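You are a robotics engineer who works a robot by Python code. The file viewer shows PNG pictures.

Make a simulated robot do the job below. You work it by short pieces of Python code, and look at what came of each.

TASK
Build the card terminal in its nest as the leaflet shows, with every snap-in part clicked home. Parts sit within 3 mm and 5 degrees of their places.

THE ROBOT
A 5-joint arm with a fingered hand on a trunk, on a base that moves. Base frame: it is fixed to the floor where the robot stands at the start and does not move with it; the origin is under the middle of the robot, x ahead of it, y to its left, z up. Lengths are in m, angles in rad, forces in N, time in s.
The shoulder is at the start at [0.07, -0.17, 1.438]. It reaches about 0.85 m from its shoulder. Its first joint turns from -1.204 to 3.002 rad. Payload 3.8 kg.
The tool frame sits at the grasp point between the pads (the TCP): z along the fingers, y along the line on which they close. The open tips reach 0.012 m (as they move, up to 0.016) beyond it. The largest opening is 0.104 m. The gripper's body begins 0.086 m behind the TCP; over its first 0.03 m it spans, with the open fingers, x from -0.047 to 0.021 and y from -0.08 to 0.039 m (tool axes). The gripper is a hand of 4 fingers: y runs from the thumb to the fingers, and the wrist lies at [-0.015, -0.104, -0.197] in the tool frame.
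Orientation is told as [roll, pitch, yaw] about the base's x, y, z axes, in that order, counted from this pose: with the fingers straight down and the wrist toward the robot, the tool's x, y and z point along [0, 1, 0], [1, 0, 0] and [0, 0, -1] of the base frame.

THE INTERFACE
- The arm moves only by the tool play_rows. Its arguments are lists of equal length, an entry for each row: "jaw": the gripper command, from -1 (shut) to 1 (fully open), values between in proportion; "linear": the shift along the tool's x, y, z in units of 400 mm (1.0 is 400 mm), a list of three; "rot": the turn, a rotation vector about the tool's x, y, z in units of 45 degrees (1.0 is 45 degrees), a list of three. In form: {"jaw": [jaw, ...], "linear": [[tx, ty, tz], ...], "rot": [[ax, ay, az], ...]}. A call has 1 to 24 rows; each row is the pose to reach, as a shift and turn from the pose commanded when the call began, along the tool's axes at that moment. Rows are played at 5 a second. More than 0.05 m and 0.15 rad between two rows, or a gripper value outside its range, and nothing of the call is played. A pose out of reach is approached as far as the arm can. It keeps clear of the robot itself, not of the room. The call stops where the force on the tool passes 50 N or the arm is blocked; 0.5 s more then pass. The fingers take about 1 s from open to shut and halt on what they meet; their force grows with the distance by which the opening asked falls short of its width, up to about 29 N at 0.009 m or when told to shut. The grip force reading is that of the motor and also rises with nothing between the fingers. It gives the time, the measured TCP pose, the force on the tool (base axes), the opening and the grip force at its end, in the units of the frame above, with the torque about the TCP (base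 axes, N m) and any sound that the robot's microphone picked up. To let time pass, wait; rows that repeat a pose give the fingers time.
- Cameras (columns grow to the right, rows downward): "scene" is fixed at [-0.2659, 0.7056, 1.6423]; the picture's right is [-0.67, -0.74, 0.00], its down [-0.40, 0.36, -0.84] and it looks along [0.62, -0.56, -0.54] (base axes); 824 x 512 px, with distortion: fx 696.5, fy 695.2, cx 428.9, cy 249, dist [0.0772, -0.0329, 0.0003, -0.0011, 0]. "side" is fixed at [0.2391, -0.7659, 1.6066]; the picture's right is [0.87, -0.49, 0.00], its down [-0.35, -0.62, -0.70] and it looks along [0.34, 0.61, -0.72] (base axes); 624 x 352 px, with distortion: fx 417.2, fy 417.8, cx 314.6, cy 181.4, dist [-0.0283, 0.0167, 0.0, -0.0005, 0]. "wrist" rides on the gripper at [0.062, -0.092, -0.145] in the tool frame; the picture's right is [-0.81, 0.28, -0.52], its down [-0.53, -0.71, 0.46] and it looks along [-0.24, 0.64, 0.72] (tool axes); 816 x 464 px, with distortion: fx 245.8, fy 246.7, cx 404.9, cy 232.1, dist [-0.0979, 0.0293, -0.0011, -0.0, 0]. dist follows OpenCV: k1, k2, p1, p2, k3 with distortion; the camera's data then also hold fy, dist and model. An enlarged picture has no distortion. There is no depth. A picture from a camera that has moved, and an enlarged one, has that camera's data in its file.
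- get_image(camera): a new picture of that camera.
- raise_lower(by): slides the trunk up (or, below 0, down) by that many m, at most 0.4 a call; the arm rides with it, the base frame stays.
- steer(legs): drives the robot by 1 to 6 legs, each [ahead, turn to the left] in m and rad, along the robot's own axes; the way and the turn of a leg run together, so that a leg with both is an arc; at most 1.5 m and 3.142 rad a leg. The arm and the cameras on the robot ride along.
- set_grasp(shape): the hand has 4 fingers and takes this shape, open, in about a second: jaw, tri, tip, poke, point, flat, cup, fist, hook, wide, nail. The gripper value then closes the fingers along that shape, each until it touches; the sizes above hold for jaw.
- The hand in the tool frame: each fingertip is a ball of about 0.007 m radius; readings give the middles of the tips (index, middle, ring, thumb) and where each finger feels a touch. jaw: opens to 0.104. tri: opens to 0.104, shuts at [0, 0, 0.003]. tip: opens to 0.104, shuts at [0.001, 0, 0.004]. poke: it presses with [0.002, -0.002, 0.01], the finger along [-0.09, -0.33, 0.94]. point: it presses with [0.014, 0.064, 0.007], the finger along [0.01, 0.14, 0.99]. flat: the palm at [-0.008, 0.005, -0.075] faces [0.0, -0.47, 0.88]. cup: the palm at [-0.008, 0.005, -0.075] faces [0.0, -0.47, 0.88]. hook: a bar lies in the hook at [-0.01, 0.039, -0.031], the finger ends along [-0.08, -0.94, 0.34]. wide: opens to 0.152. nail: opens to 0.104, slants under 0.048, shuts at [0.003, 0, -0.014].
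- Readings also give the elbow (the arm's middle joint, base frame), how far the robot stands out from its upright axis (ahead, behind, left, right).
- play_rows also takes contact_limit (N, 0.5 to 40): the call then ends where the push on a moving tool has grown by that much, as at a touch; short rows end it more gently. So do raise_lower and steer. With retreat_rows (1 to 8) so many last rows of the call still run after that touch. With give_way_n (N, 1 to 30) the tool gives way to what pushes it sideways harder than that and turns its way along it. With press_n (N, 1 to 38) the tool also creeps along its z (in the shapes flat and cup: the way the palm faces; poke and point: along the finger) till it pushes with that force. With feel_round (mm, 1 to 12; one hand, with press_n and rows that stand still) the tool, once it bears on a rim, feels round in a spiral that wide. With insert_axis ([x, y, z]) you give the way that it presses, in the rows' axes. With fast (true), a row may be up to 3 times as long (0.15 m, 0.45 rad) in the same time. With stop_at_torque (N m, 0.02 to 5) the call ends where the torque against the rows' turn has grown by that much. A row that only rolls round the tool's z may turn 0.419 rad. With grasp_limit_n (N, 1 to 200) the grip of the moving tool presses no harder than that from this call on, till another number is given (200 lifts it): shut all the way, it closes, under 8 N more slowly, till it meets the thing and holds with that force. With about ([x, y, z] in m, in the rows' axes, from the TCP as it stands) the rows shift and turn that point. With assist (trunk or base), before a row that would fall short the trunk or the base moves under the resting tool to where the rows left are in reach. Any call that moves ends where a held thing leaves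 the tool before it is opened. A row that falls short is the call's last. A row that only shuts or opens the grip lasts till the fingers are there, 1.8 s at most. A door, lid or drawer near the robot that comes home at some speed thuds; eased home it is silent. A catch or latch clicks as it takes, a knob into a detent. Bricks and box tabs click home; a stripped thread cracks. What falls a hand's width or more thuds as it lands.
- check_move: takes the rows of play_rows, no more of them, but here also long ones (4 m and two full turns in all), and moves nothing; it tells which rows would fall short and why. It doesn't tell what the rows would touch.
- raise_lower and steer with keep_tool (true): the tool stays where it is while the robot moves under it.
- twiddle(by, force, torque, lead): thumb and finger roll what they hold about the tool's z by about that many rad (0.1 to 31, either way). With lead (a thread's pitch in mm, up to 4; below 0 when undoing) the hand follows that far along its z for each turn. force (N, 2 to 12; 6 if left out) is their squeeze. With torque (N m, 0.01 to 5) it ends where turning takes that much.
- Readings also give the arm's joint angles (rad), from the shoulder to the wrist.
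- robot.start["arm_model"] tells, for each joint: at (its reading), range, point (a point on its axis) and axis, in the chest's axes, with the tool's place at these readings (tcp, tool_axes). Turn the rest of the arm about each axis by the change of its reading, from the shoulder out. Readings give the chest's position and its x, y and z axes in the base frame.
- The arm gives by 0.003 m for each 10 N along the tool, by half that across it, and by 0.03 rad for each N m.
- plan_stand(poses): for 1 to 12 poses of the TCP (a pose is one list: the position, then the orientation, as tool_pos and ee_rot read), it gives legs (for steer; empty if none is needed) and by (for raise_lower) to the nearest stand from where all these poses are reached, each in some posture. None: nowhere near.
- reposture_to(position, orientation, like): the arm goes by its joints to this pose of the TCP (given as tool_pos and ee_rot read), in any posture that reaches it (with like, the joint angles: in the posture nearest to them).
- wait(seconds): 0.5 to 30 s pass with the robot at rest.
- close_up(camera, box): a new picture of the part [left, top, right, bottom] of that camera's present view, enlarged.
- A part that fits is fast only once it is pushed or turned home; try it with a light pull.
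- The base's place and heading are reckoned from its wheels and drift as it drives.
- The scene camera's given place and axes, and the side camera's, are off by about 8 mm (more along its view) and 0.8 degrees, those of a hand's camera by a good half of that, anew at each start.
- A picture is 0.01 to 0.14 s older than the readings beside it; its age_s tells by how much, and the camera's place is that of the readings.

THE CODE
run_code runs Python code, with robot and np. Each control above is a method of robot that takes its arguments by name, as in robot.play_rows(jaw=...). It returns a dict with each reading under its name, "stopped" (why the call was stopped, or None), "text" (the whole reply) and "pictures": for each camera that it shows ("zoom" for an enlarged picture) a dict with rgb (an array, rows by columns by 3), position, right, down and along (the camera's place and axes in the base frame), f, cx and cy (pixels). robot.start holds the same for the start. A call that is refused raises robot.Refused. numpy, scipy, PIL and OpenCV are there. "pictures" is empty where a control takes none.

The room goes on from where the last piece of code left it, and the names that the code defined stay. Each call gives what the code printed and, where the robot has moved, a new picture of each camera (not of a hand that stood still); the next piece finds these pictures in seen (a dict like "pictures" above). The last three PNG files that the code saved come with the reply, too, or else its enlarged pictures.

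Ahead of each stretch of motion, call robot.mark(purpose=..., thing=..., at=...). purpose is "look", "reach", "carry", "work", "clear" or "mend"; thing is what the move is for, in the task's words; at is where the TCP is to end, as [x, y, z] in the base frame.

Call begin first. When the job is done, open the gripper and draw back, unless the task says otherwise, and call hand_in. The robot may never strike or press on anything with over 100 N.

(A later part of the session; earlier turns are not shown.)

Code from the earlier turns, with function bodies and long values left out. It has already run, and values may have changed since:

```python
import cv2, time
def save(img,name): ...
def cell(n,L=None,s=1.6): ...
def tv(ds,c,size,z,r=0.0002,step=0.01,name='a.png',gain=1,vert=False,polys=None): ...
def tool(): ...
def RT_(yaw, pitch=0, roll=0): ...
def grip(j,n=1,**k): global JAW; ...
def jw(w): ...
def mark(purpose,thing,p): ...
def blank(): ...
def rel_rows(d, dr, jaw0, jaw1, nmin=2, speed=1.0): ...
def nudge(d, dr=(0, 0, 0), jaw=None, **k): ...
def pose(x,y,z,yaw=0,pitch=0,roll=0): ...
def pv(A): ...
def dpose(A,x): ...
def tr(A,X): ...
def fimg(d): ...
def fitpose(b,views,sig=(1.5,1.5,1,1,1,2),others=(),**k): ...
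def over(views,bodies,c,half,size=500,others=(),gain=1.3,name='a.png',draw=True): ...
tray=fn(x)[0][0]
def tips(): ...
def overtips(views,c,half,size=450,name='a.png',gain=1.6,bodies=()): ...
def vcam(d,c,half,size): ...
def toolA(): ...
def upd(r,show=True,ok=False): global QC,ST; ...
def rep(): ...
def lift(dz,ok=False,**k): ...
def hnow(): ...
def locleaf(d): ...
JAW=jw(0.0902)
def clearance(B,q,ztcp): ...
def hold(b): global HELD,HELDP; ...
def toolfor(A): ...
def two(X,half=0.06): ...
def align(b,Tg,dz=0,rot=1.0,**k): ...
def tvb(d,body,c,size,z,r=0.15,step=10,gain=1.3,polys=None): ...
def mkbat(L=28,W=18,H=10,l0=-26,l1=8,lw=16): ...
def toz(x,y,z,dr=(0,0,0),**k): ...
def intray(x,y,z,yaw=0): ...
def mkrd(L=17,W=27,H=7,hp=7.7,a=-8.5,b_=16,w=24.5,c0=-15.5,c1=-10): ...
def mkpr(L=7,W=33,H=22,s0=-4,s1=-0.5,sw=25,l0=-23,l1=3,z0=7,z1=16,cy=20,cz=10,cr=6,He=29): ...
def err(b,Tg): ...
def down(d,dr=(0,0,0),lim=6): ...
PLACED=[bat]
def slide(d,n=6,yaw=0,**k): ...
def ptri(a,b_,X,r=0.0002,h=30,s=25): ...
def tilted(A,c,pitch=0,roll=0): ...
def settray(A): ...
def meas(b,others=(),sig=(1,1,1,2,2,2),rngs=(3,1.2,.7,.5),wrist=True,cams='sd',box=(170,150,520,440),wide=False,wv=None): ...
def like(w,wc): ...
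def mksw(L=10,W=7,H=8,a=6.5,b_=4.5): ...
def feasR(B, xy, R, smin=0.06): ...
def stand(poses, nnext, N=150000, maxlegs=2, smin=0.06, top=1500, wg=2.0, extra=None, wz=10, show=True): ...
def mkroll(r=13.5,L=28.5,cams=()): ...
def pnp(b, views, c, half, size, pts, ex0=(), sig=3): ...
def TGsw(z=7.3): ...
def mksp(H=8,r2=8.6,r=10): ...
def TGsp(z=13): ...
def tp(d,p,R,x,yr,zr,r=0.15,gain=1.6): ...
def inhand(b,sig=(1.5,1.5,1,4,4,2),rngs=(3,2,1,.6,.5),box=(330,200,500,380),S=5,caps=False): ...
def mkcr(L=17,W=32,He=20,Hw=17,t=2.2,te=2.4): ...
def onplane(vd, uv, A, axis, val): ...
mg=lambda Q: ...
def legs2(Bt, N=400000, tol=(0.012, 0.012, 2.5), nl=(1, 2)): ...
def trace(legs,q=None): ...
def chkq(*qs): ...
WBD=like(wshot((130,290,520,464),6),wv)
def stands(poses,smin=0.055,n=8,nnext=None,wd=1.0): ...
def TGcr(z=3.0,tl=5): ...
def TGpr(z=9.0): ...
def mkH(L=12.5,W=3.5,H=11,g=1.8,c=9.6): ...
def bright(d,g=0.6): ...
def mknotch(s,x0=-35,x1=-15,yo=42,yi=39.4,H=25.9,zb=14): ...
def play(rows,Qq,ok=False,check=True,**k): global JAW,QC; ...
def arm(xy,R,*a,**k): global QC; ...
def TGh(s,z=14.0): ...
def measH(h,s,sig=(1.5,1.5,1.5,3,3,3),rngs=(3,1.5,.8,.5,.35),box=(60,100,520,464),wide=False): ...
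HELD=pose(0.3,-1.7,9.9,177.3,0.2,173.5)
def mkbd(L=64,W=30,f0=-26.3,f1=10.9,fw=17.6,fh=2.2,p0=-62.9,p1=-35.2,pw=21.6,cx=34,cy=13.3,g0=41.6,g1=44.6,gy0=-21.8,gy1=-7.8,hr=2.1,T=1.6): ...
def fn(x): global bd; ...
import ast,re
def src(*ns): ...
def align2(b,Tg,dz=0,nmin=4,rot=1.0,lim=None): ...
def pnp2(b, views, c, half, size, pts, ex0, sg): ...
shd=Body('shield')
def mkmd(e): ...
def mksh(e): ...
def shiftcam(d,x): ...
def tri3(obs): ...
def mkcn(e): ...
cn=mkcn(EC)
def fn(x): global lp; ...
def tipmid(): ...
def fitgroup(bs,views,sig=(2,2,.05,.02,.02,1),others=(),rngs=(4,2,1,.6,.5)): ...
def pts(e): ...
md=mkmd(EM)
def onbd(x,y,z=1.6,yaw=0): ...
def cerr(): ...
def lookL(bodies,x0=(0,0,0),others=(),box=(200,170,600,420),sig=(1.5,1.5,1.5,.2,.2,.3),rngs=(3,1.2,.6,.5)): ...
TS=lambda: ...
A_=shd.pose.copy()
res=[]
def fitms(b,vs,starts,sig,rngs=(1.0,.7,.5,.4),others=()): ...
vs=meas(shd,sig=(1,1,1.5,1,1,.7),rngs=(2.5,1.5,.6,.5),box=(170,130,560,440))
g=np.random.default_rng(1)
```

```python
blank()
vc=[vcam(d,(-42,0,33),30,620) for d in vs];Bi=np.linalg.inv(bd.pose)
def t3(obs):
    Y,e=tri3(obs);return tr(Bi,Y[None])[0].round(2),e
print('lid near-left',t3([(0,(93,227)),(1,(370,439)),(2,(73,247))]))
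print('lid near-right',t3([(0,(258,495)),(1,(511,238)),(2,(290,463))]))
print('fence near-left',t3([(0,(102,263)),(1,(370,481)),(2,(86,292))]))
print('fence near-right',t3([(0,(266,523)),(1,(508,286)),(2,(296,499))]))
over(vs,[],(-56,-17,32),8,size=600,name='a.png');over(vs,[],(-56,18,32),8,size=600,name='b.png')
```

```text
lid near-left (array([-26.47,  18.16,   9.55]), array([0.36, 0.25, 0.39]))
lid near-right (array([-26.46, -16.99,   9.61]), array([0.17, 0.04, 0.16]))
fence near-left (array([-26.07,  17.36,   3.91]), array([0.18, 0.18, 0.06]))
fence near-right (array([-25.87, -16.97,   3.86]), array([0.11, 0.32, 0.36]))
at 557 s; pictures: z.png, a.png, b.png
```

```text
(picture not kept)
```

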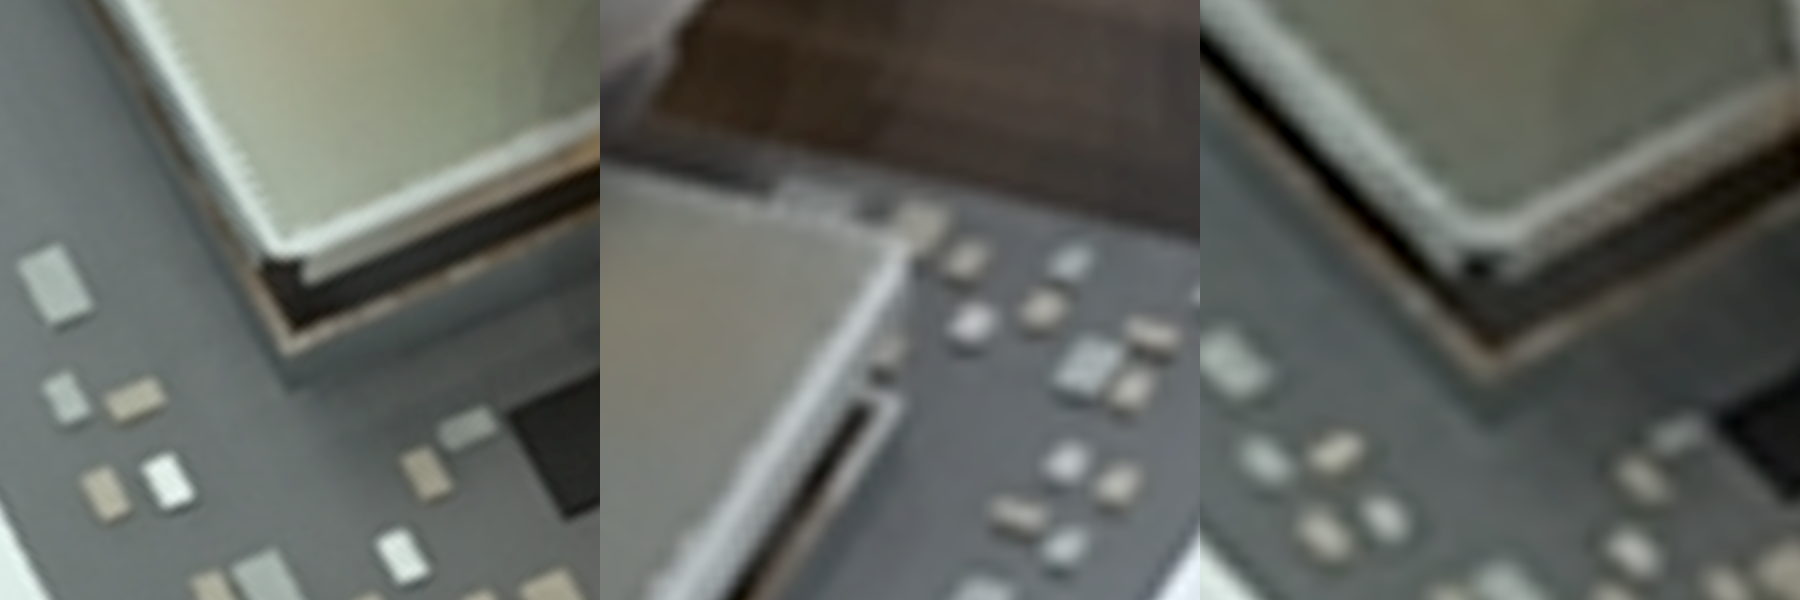

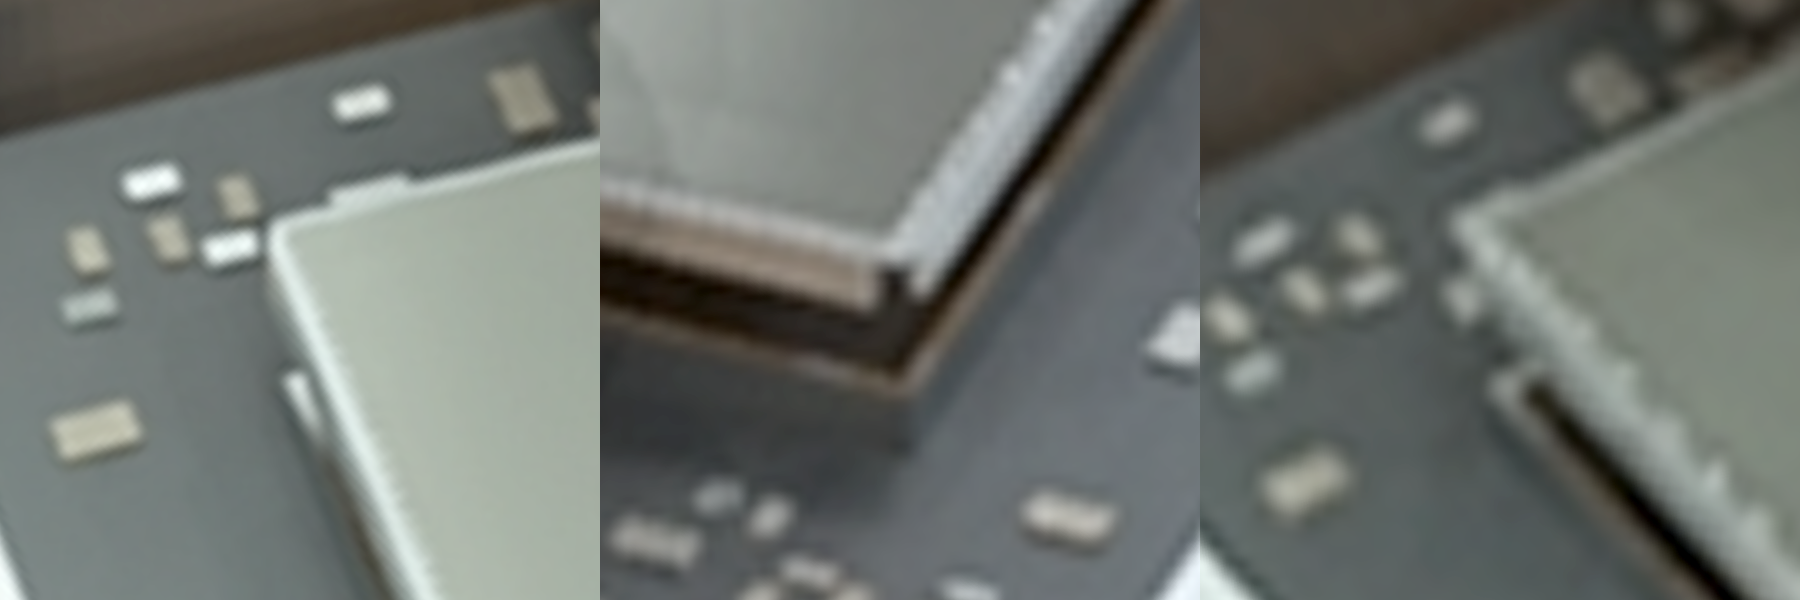

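```python
blank()
shd.pose=bd.pose@pose(-7.45,0.39,7.6,90.1);hold(shd)
nudge([0,-0.4,0.7])
shd.pose=toolA()@HELD
vs=meas(None,box=(170,130,560,440),others=[shd])
fitpose(bd,vs,sig=(.5,.5,.1,.1,.1,.2),rngs=(1.2,.6,.5),others=[tray,md,cn,shd],search=False)
print(ST.get('touch'))
over(vs,[],(-42,0,33),30,size=620)
```

```text
t=557.7 tcp [-38.7   2.2  27.2] rpy [ 4.98 -1.15 88.04] F [-0.7, -0.1, -0.2] w 0.0301 gf 4.7  
tray [-0.25  0.37  9.99  0.06  0.06 -0.1 ]
fit [((548, 523), 'inl 487', '0.04')] sd [0.03 0.04 0.09 0.07 0.06 0.03]
cam moved [-0.03  0.55 -1.23 -0.02  0.1   0.01]
tcp moved by [-0.03  0.55 -1.23] turn [-0.02  0.1   0.01]
fit [((287, 273), 'inl 219', '0.05'), ((247, 226), 'inl 157', '0.16'), ((246, 223), 'inl 133', '0.18')] sd [0.03 0.06 0.05 0.1  0.06 0.07]
board [-29.97   0.61  24.9    0.01   0.29  -0.18]
[[-0.002, 0.018, -0.0071], None, None, [-0.0015, -0.0191, -0.0072]]
at 558 s; pictures: scene, wrist, side, z.png, a.png
```

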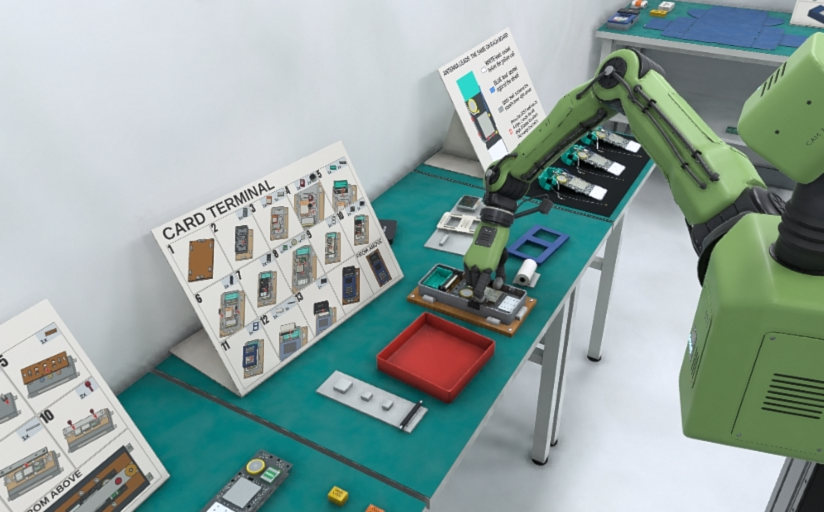

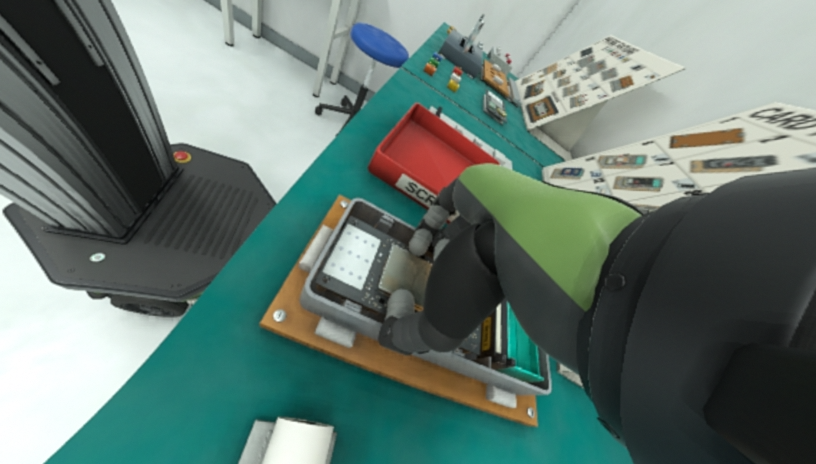

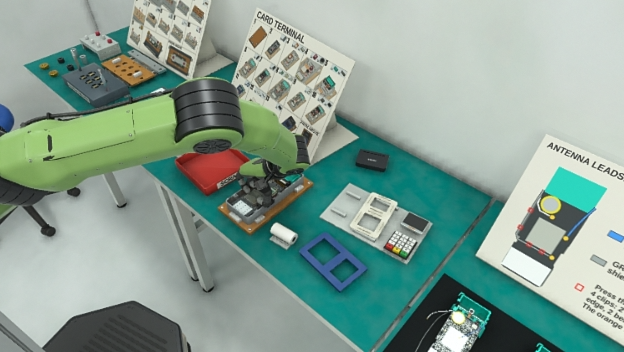

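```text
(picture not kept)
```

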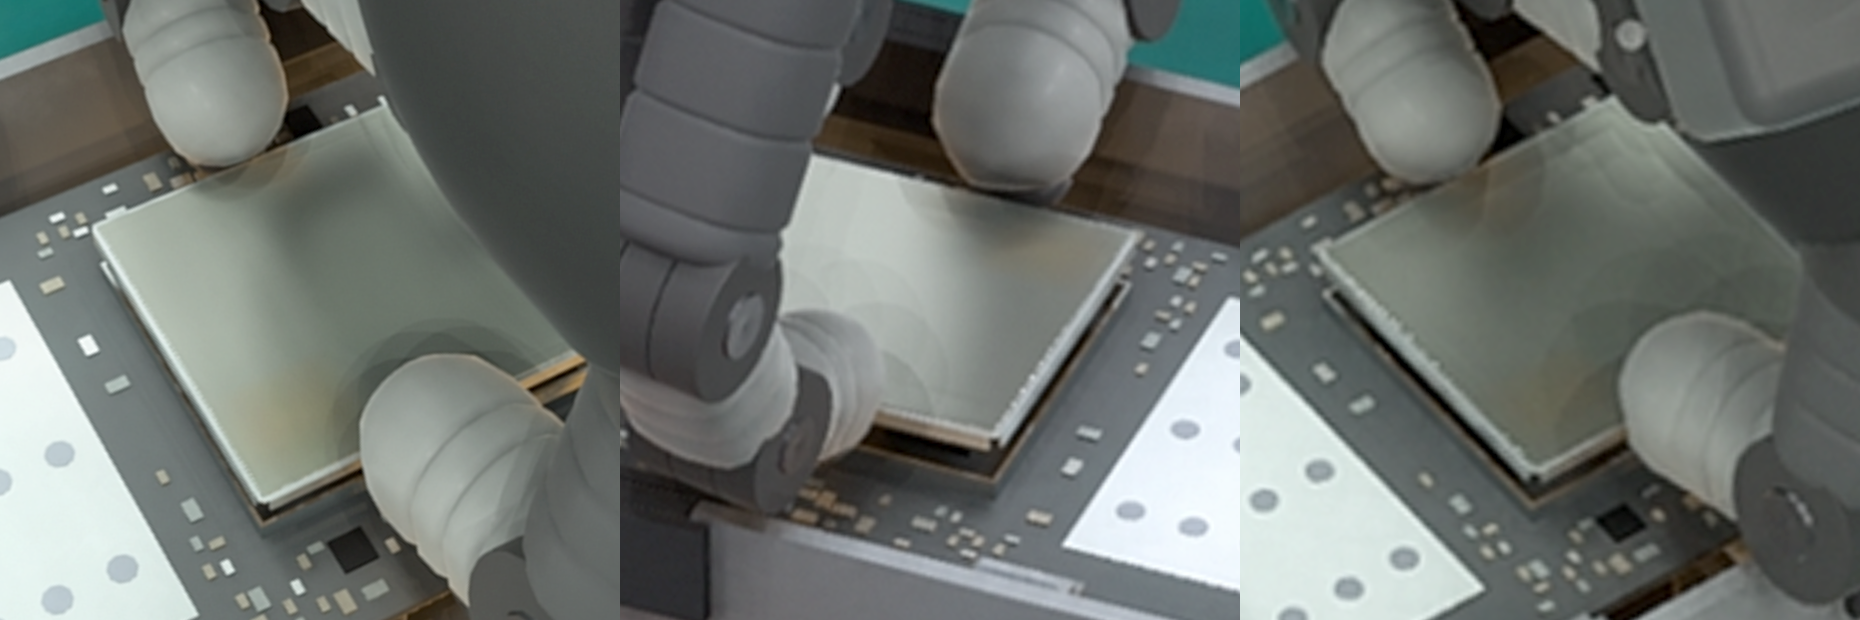

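```python
blank()
r=grip(jw(0.037),1);hold(None)
vs=meas(None,box=(170,130,560,440),others=[shd])
shd.pose=TS()
g=np.random.default_rng(1);fitms(shd,vs,[np.zeros(6),[0,0,1,0,0,0],[0,0,2,0,0,0]]+list(g.normal(0,1,(7,6))*[.5,.5,.6,1,1,1]+[0,0,1,0,0,0]),(.5,.5,.5,1,1,1),others=[tray])
print(err(shd,TS()))
over(vs,[shd],(-40,0,30),32,size=620)
```

```text
t=558.6 tcp [-38.7   3.   26.1] rpy [ 4.93 -0.92 88.12] F [0.0, 0.7, 1.5] w 0.0363 gf 0.0  {'mean force': [-0.16, 0.4, 0.56]}
tray [-0.22  0.3   9.98  0.08  0.06 -0.08]
fit [((542, 507), 'inl 474', '0.03')] sd [0.03 0.04 0.1  0.07 0.08 0.03]
cam moved [ 0.85 -0.07  0.23  0.01  0.29 -0.02]
tcp moved by [ 0.85 -0.07  0.23] turn [ 0.01  0.29 -0.02]
[(211, [-37.41, 0.2, 28.06, 89.44, -1.58, 0.54]), (198, [-37.4, 0.33, 27.97, 89.58, -1.0, 0.36]), (197, [-37.38, 0.34, 27.97, 89.55, -0.99, 0.22])]
[ 0.01 -0.32  1.22  1.75  0.23 -0.58]
at 559 s; pictures: scene, wrist, side, z.png, a.png
```

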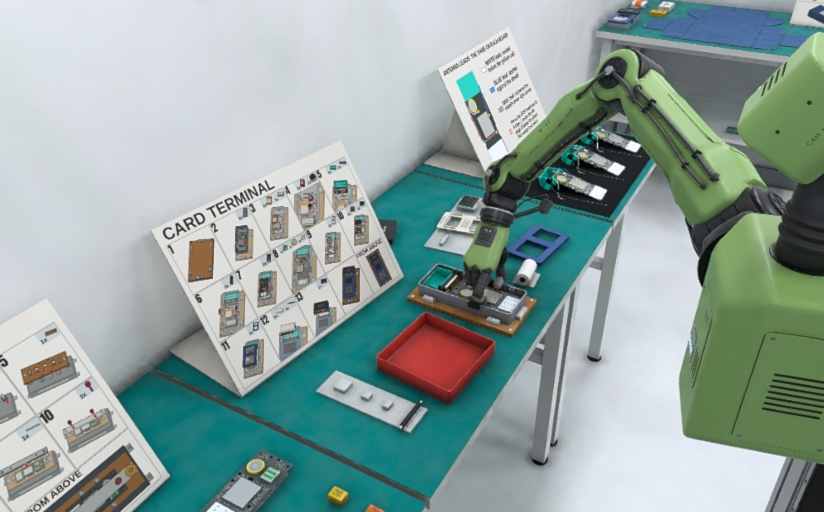

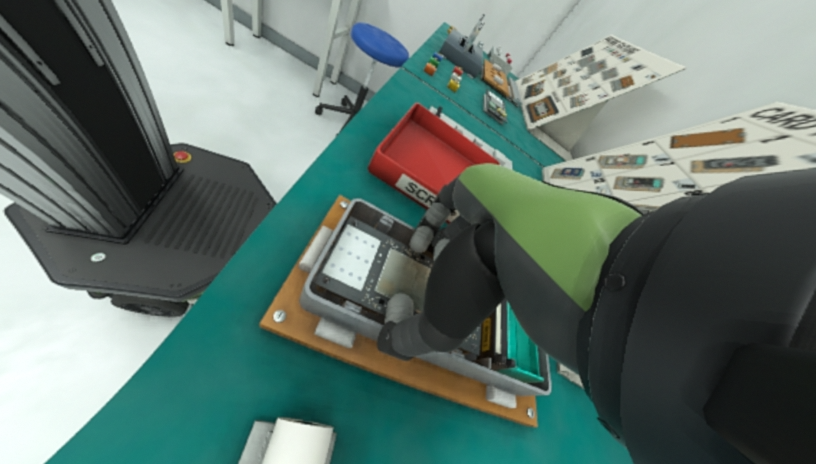

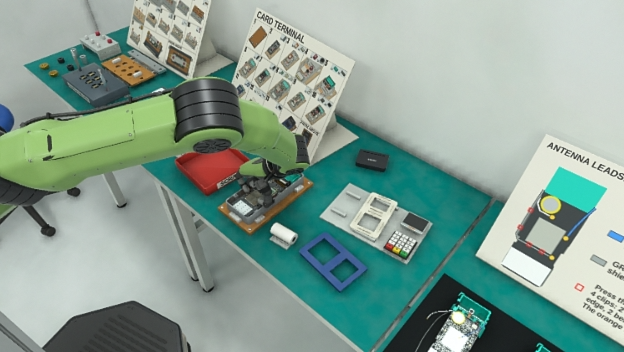

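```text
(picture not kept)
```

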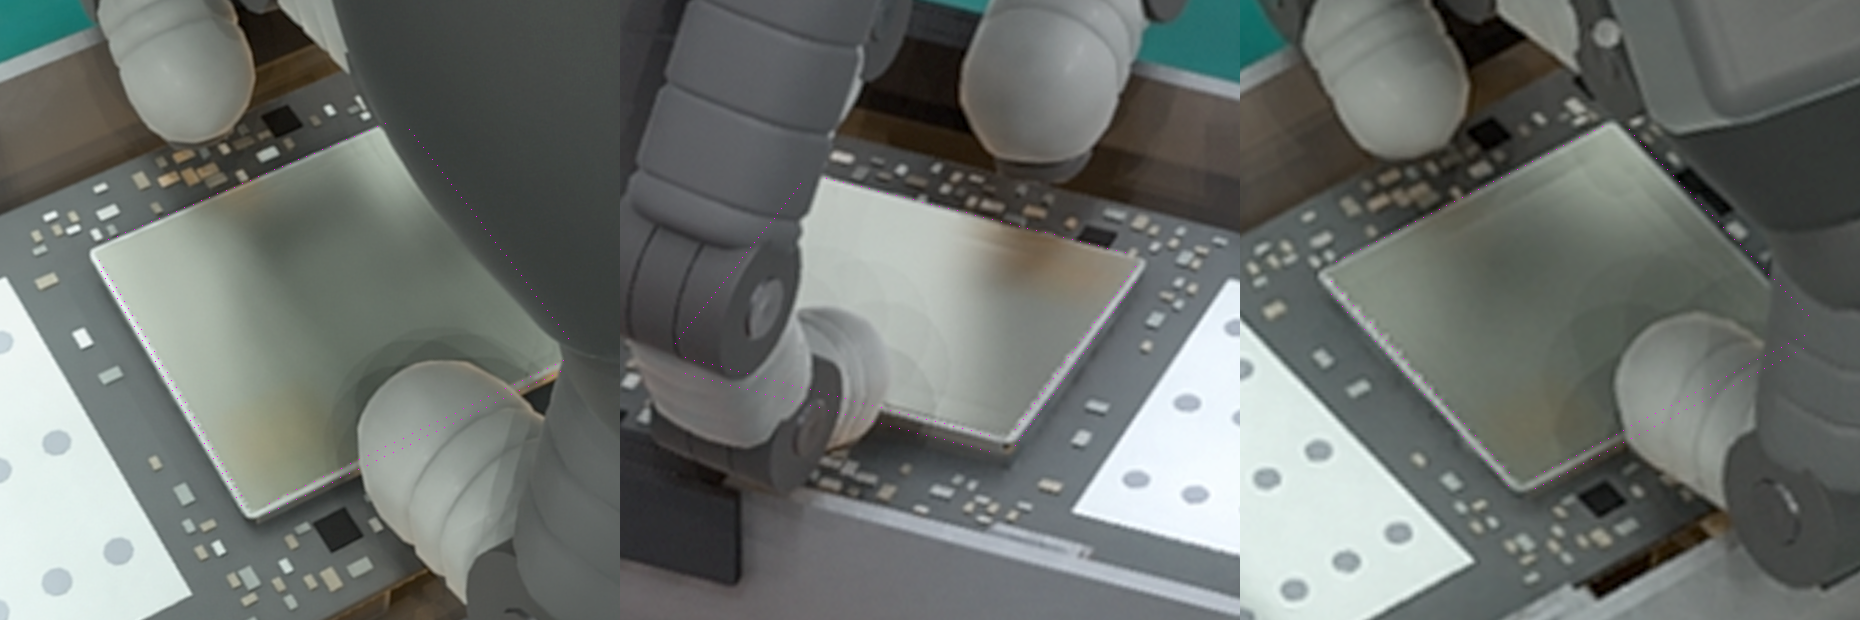

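```python
blank()
mark('work','shield lid',np.array([-0.0375,0.003,0.024]))
lift(0.003)
p=tool()[0]*1e3;R=RT_(89,0,0)
rows,dz,Qq=rel_rows(np.array([(-36-p[0]),(4.0-p[1]),0])/1e3,cv2.Rodrigues(R@tool()[1].T)[0].ravel(),JAW,-1,nmin=4);print(dz)
if dz.min()<-0.001: lift(-dz.min())
play(rows,Qq,grasp_limit_n=10);rep()
vs=meas(None,box=(170,130,560,440),others=[shd])
print(tr(np.linalg.inv(tray.pose),tips()).round(1),ST.get('touch'))
overtips(vs,(-40,0,34),45,size=560,bodies=[shd])
```

```text
t=559.4 tcp [-39.3   1.5  28. ] rpy [ 4.81 -0.97 87.93] F [-0.6, -0.1, -1.0] w 0.0375 gf 0.0  
[ 0.     -0.0022 -0.0066 -0.0108 -0.0125]
t=560.3 tcp [-38.7   2.5  39.9] rpy [ 4.98 -1.09 88.04] F [-0.1, 0.4, 0.0] w 0.0374 gf 0.1  
t=561.6 tcp [-35.2   4.4  29.7] rpy [-0.06  0.06 89.02] F [0.8, -0.4, 0.0] w 0.0055 gf 0.1  
tray [-0.25  0.38  9.99  0.06  0.07 -0.07]
fit [((680, 660), 'inl 599', '0.05')] sd [0.03 0.04 0.08 0.06 0.05 0.03]
cam moved [-0.84 -0.54  0.93  0.02  0.16 -0.01]
tcp moved by [-0.84 -0.54  0.93] turn [ 0.02  0.16 -0.01]
[[-39.9   9.1  34. ]
 [-27.3  -0.5  67.7]
 [-10.8  -2.7  74.5]
 [-38.4 -11.9  35.5]] None
at 562 s; pictures: scene, wrist, side, z.png, a.png
```

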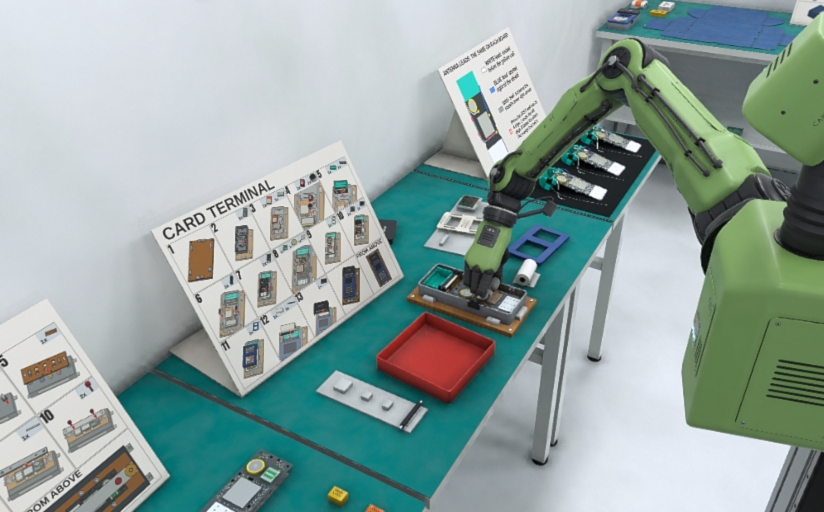

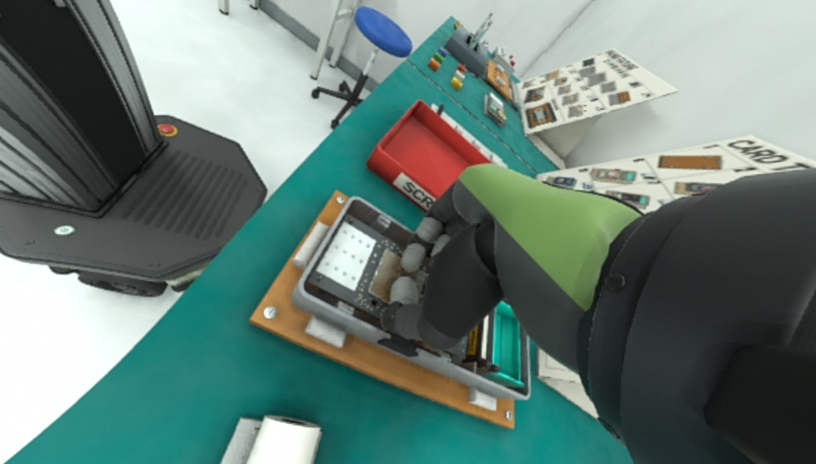

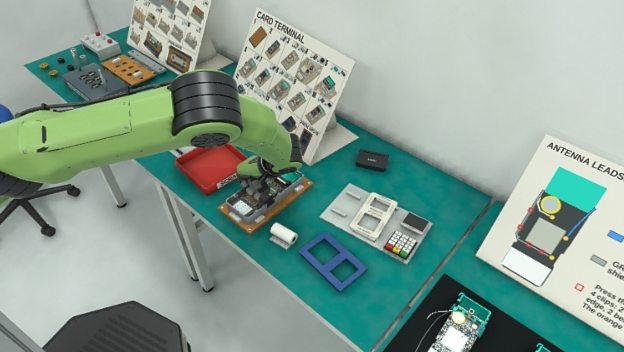

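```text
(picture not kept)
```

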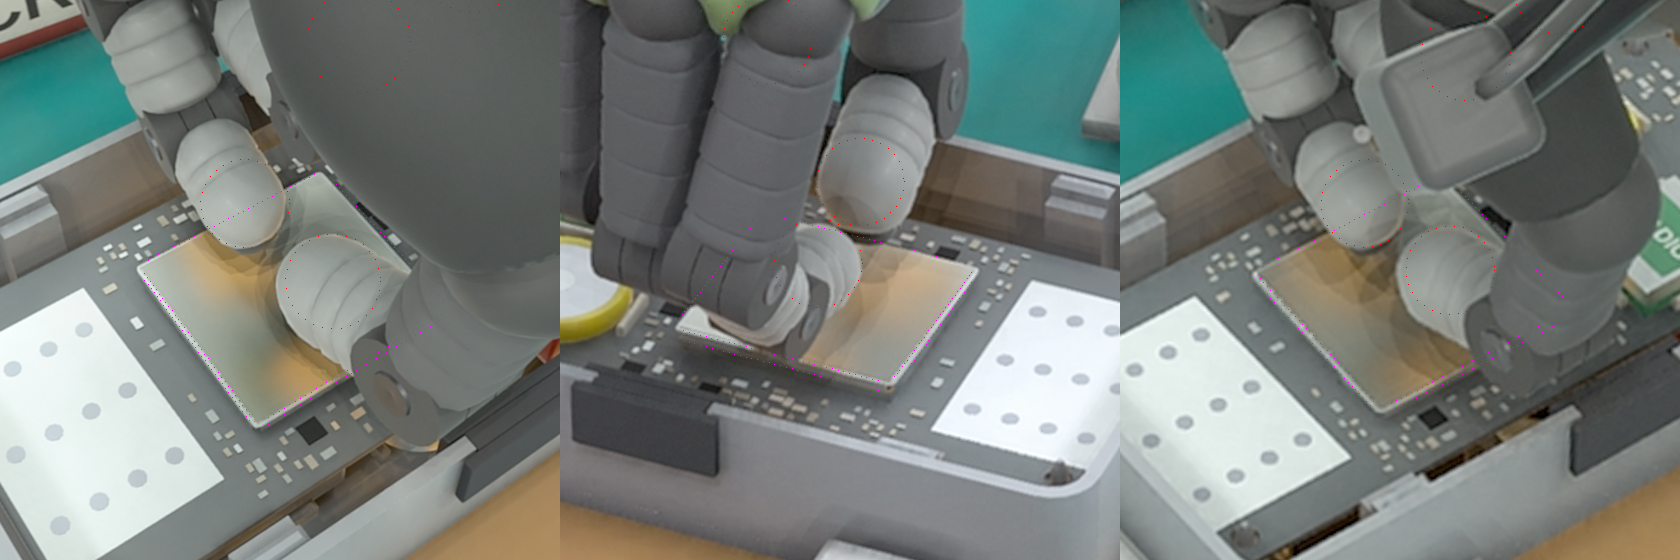

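```python
blank()
r=lift(-0.011,ok=True,contact_limit=8)
print(ST.get('touch'))
vs=meas(None,box=(170,130,560,440),others=[shd])
g=np.random.default_rng(1);fitms(shd,vs,[np.zeros(6),[0,0,-1,0,0,0]]+list(g.normal(0,1,(6,6))*[.4,.4,.6,1,1,.7]+[0,0,-.5,0,0,0]),(.5,.5,.5,1,1,1),others=[tray])
fitpose(bd,vs,sig=(.5,.5,.1,.1,.1,.2),rngs=(1.2,.6,.5),others=[tray,md,cn,shd],search=False)
print(err(shd,TS()))
print(tr(np.linalg.inv(tray.pose),tips()).round(1))
overtips(vs,(-40,0,32),38,size=560,bodies=[shd])
```

```text
>> ['heard: snap']
t=563.0 tcp [-35.    4.5  21. ] rpy [-0.06 -0.23 88.89] F [0.5, 0.3, 2.3] w 0.0 gf 9.9 the force on the tool changed by as much as was asked; the commanded pose is now the measured one {'heard': 'snap'}
None
tray [-0.25  0.33  9.99  0.06  0.06 -0.07]
fit [((630, 617), 'inl 558', '0.05')] sd [0.03 0.04 0.08 0.07 0.05 0.03]
cam moved [ 0.19  0.48 -0.75  0.01  0.17  0.08]
tcp moved by [ 0.19  0.48 -0.75] turn [0.01 0.17 0.08]
[(207, [-37.95, 0.77, 27.41, 89.55, -0.21, 2.12]), (192, [-37.96, -0.06, 28.07, 89.7, -0.54, 0.48]), (192, [-37.9, 0.19, 27.53, 90.14, -1.53, 1.46])]
fit [((257, 242), 'inl 198', '0.05'), ((175, 152), 'inl 125', '0.08'), ((207, 169), 'inl 105', '0.13')] sd [0.04 0.06 0.05 0.1  0.05 0.06]
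board [-30.18   0.37  24.89   0.04   0.32  -0.15]
[-0.28  0.4   0.58  0.37  1.8  -0.49]
[[-38.5   7.9  25. ]
 [-25.5   0.   62.9]
 [-10.9  -2.5  71.4]
 [-36.   -2.2  24.8]]
at 563 s; pictures: scene, wrist, side, z.png, a.png
```

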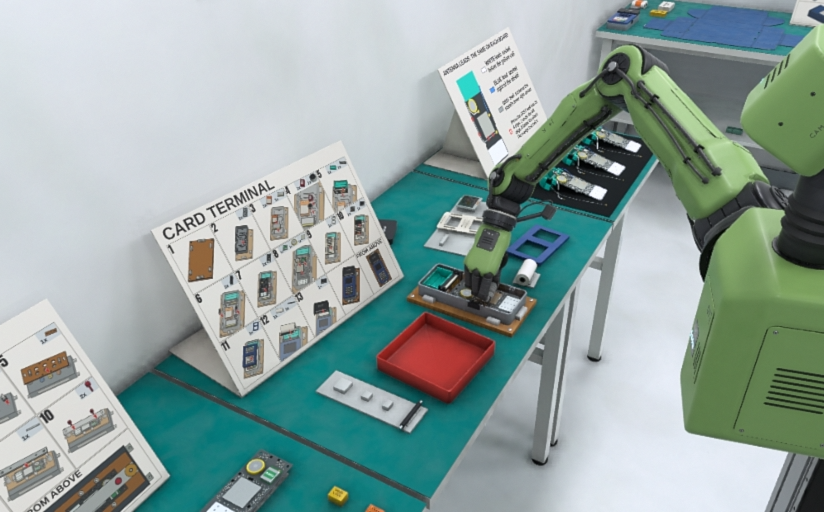

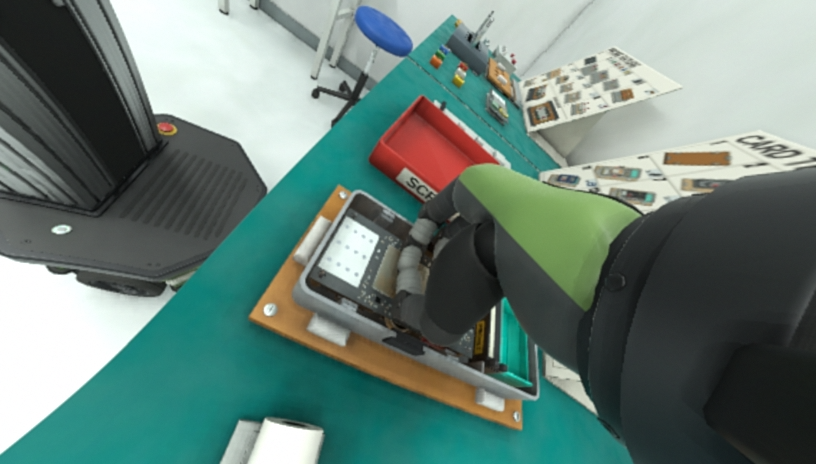

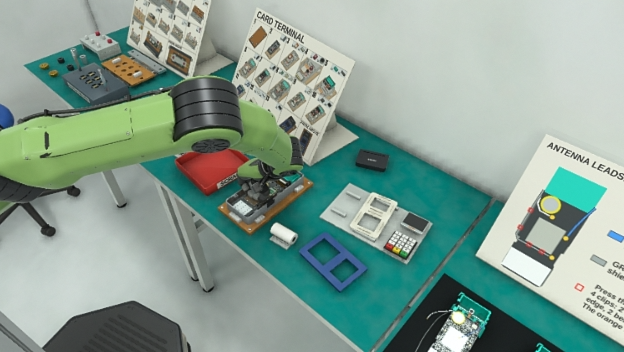

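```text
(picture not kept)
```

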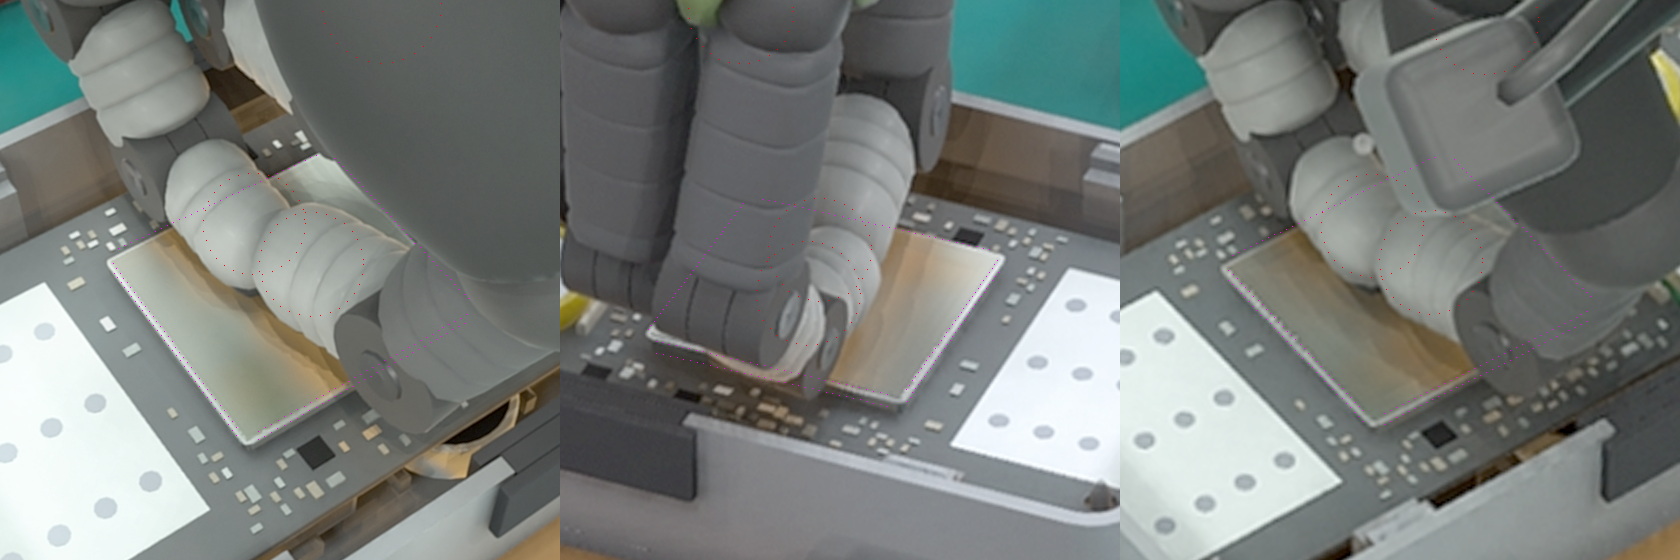

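```python
blank()
p=tool()[0];mark('clear','shield lid',p+[0,0,0.05])
lift(0.05)
PLACED.append(shd)
vs=meas(None,box=(170,130,560,440))
fitpose(bd,vs,sig=(.5,.5,.1,.1,.1,.2),rngs=(1.2,.6,.5),others=[tray,md,cn,shd],search=False)
shd.pose=TS()@pose(0,0,0.8)
g=np.random.default_rng(1);fitms(shd,vs,[np.zeros(6)]+list(g.normal(0,1,(5,6))*[.3,.3,.5,.5,.5,.5]),(.5,.5,.5,1,1,1),others=[tray])
print(err(shd,TS()),pv(np.linalg.inv(tray.pose)@bd.pose))
over(vs,[shd],(-40,0,28),32,size=560)
save(np.hstack([cell(9,s=1.5),cell(10,s=1.5)]),'b.png')
```

```text
t=564.4 tcp [-36.2   4.   70.1] rpy [-0.06 -0.11 88.96] F [-0.6, 0.1, 0.4] w 0.0 gf 9.7  
tray [-0.28  0.34  9.99  0.07  0.07 -0.06]
fit [((735, 689), 'inl 637', '0.03')] sd [0.05 0.05 0.09 0.06 0.05 0.02]
cam moved [ 0.17 -0.67 -0.34 -0.    0.2  -0.14]
tcp moved by [ 0.17 -0.67 -0.34] turn [-0.    0.2  -0.14]
fit [((321, 297), 'inl 234', '0.09'), ((239, 211), 'inl 172', '0.11'), ((288, 263), 'inl 156', '0.20')] sd [0.04 0.04 0.05 0.1  0.06 0.05]
board [-30.63   0.15  24.84   0.06   0.38  -0.12]
[(310, [-38.44, 0.07, 27.53, 90.44, -1.73, 2.11]), (307, [-38.44, 0.07, 27.52, 90.43, -1.71, 2.11]), (307, [-38.45, 0.07, 27.53, 90.46, -1.72, 2.15])]
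[-0.32 -0.07  0.73  1.84  1.74  0.4 ] [-30.37  -0.17  14.81  -0.01   0.31  -0.06]
at 565 s; pictures: scene, wrist, side, z.png, a.png, b.png
```

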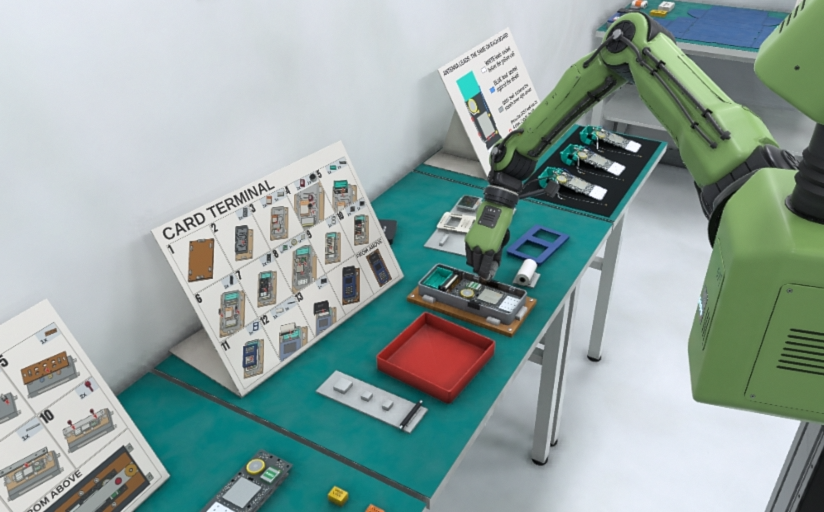

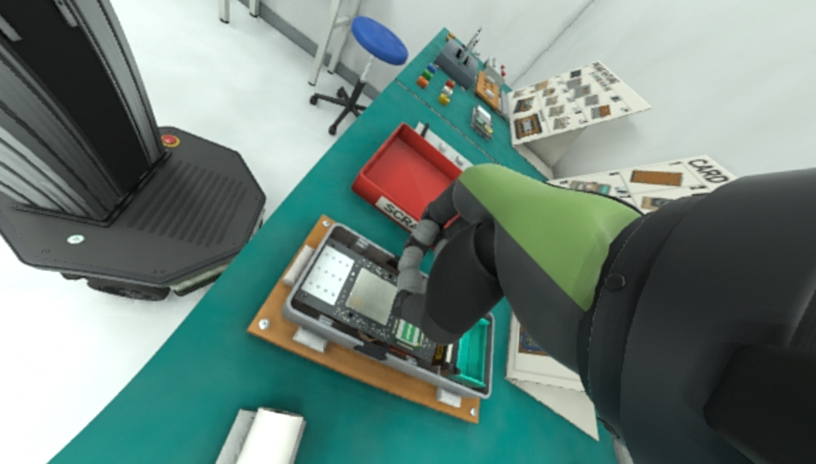

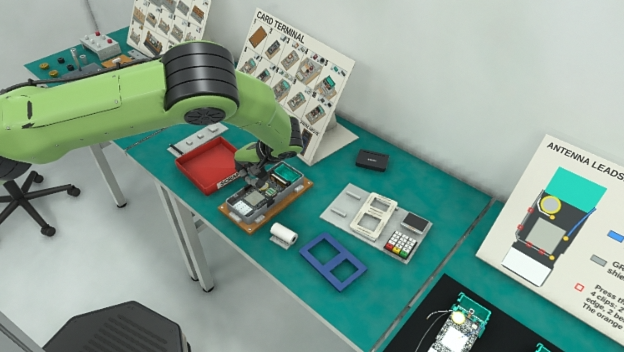

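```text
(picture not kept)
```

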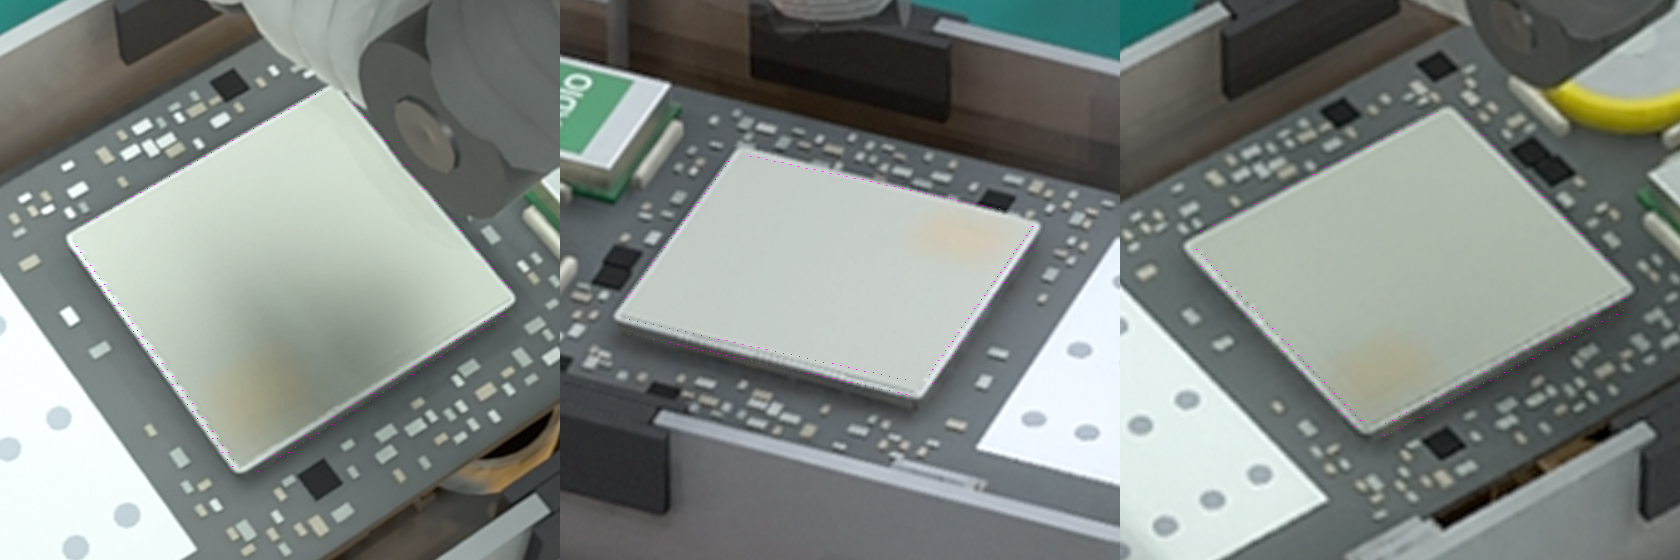

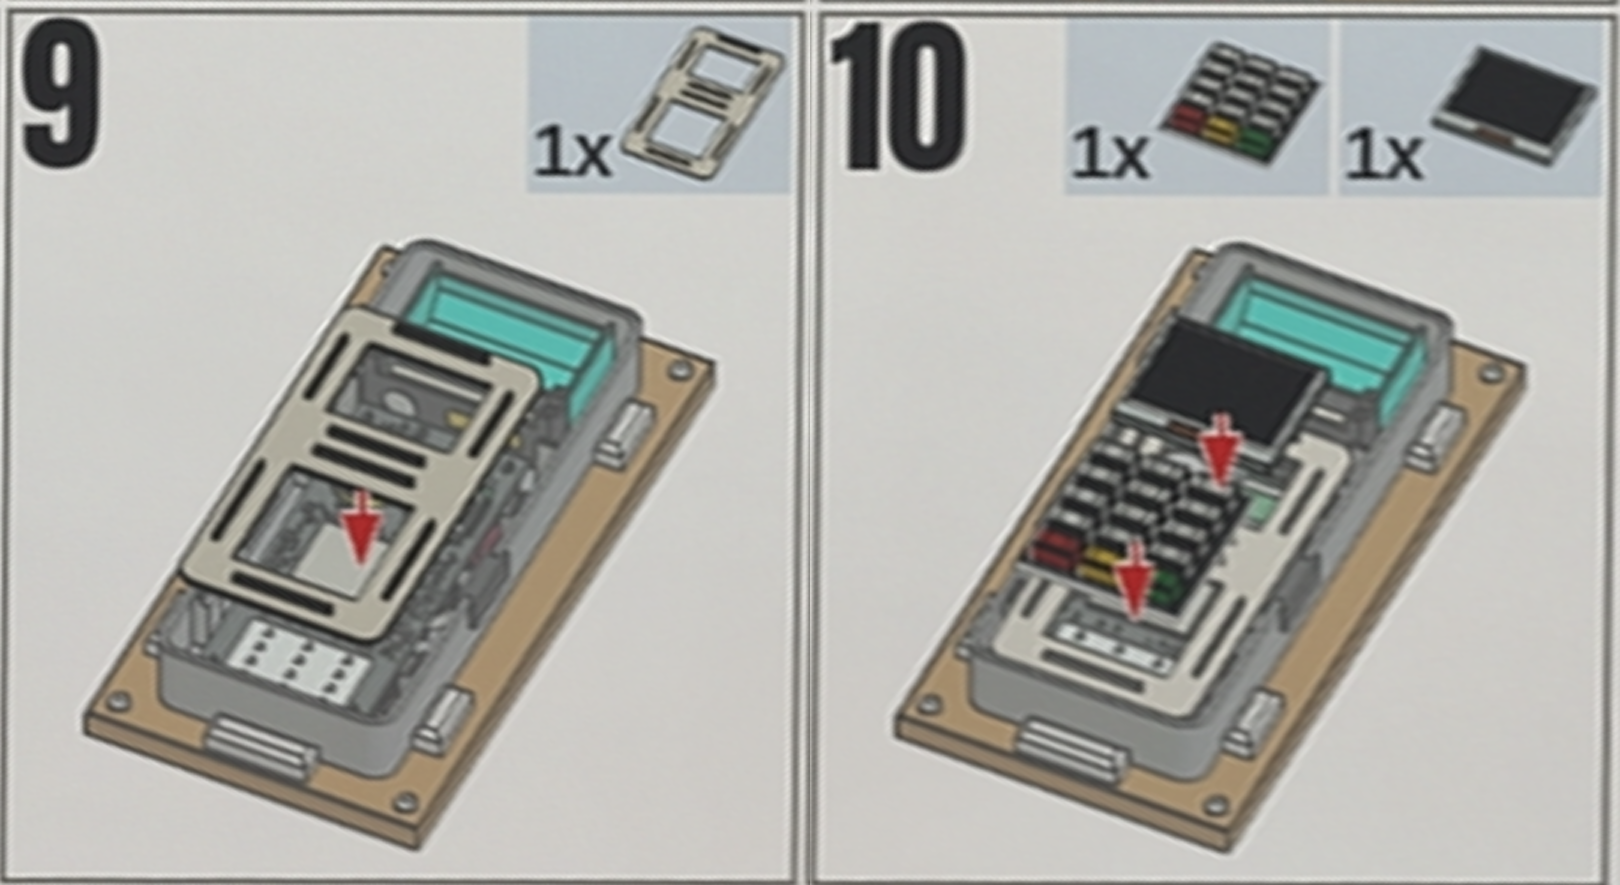

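```python
blank()
vc=[vcam(d,(-40,0,28),32,560) for d in vs];Bi=np.linalg.inv(bd.pose)
for nm,ob in(('near-left',[(0,(67,239)),(1,(357,397)),(2,(64,247))]),('far-left',[(1,(55,320)),(2,(325,108))]),('far-right',[(0,(515,298)),(1,(183,149)),(2,(515,290))]),('near-right',[(0,(240,472)),(1,(481,226)),(2,(246,433))])): print(nm,t3(ob))
shd.pose=TS()@pose(0,0,1.0)
GV=two(np.array([0.14,-0.275,0.012]),0.125)
for d in GV: fimg(d)
over(GV+[WBD],[],(137,-240,14),80,size=620,name='a.png')
tv(GV,np.array([0.137,-0.28]),np.array([0.18,0.22]),0.0145,0.00025,0.01,'b.png');
```

```text
near-left (array([-26.67,  17.93,   3.92]), array([0.12, 0.23, 0.14]))
far-left (array([10.54, 18.06,  4.23]), array([0.14, 0.14]))
far-right (array([ 10.59, -17.89,   4.26]), array([0.25, 0.3 , 0.19]))
near-right (array([-26.88, -17.55,   3.9 ]), array([0.2 , 0.23, 0.04]))
at 565 s; pictures: z.png, a.png, b.png
```

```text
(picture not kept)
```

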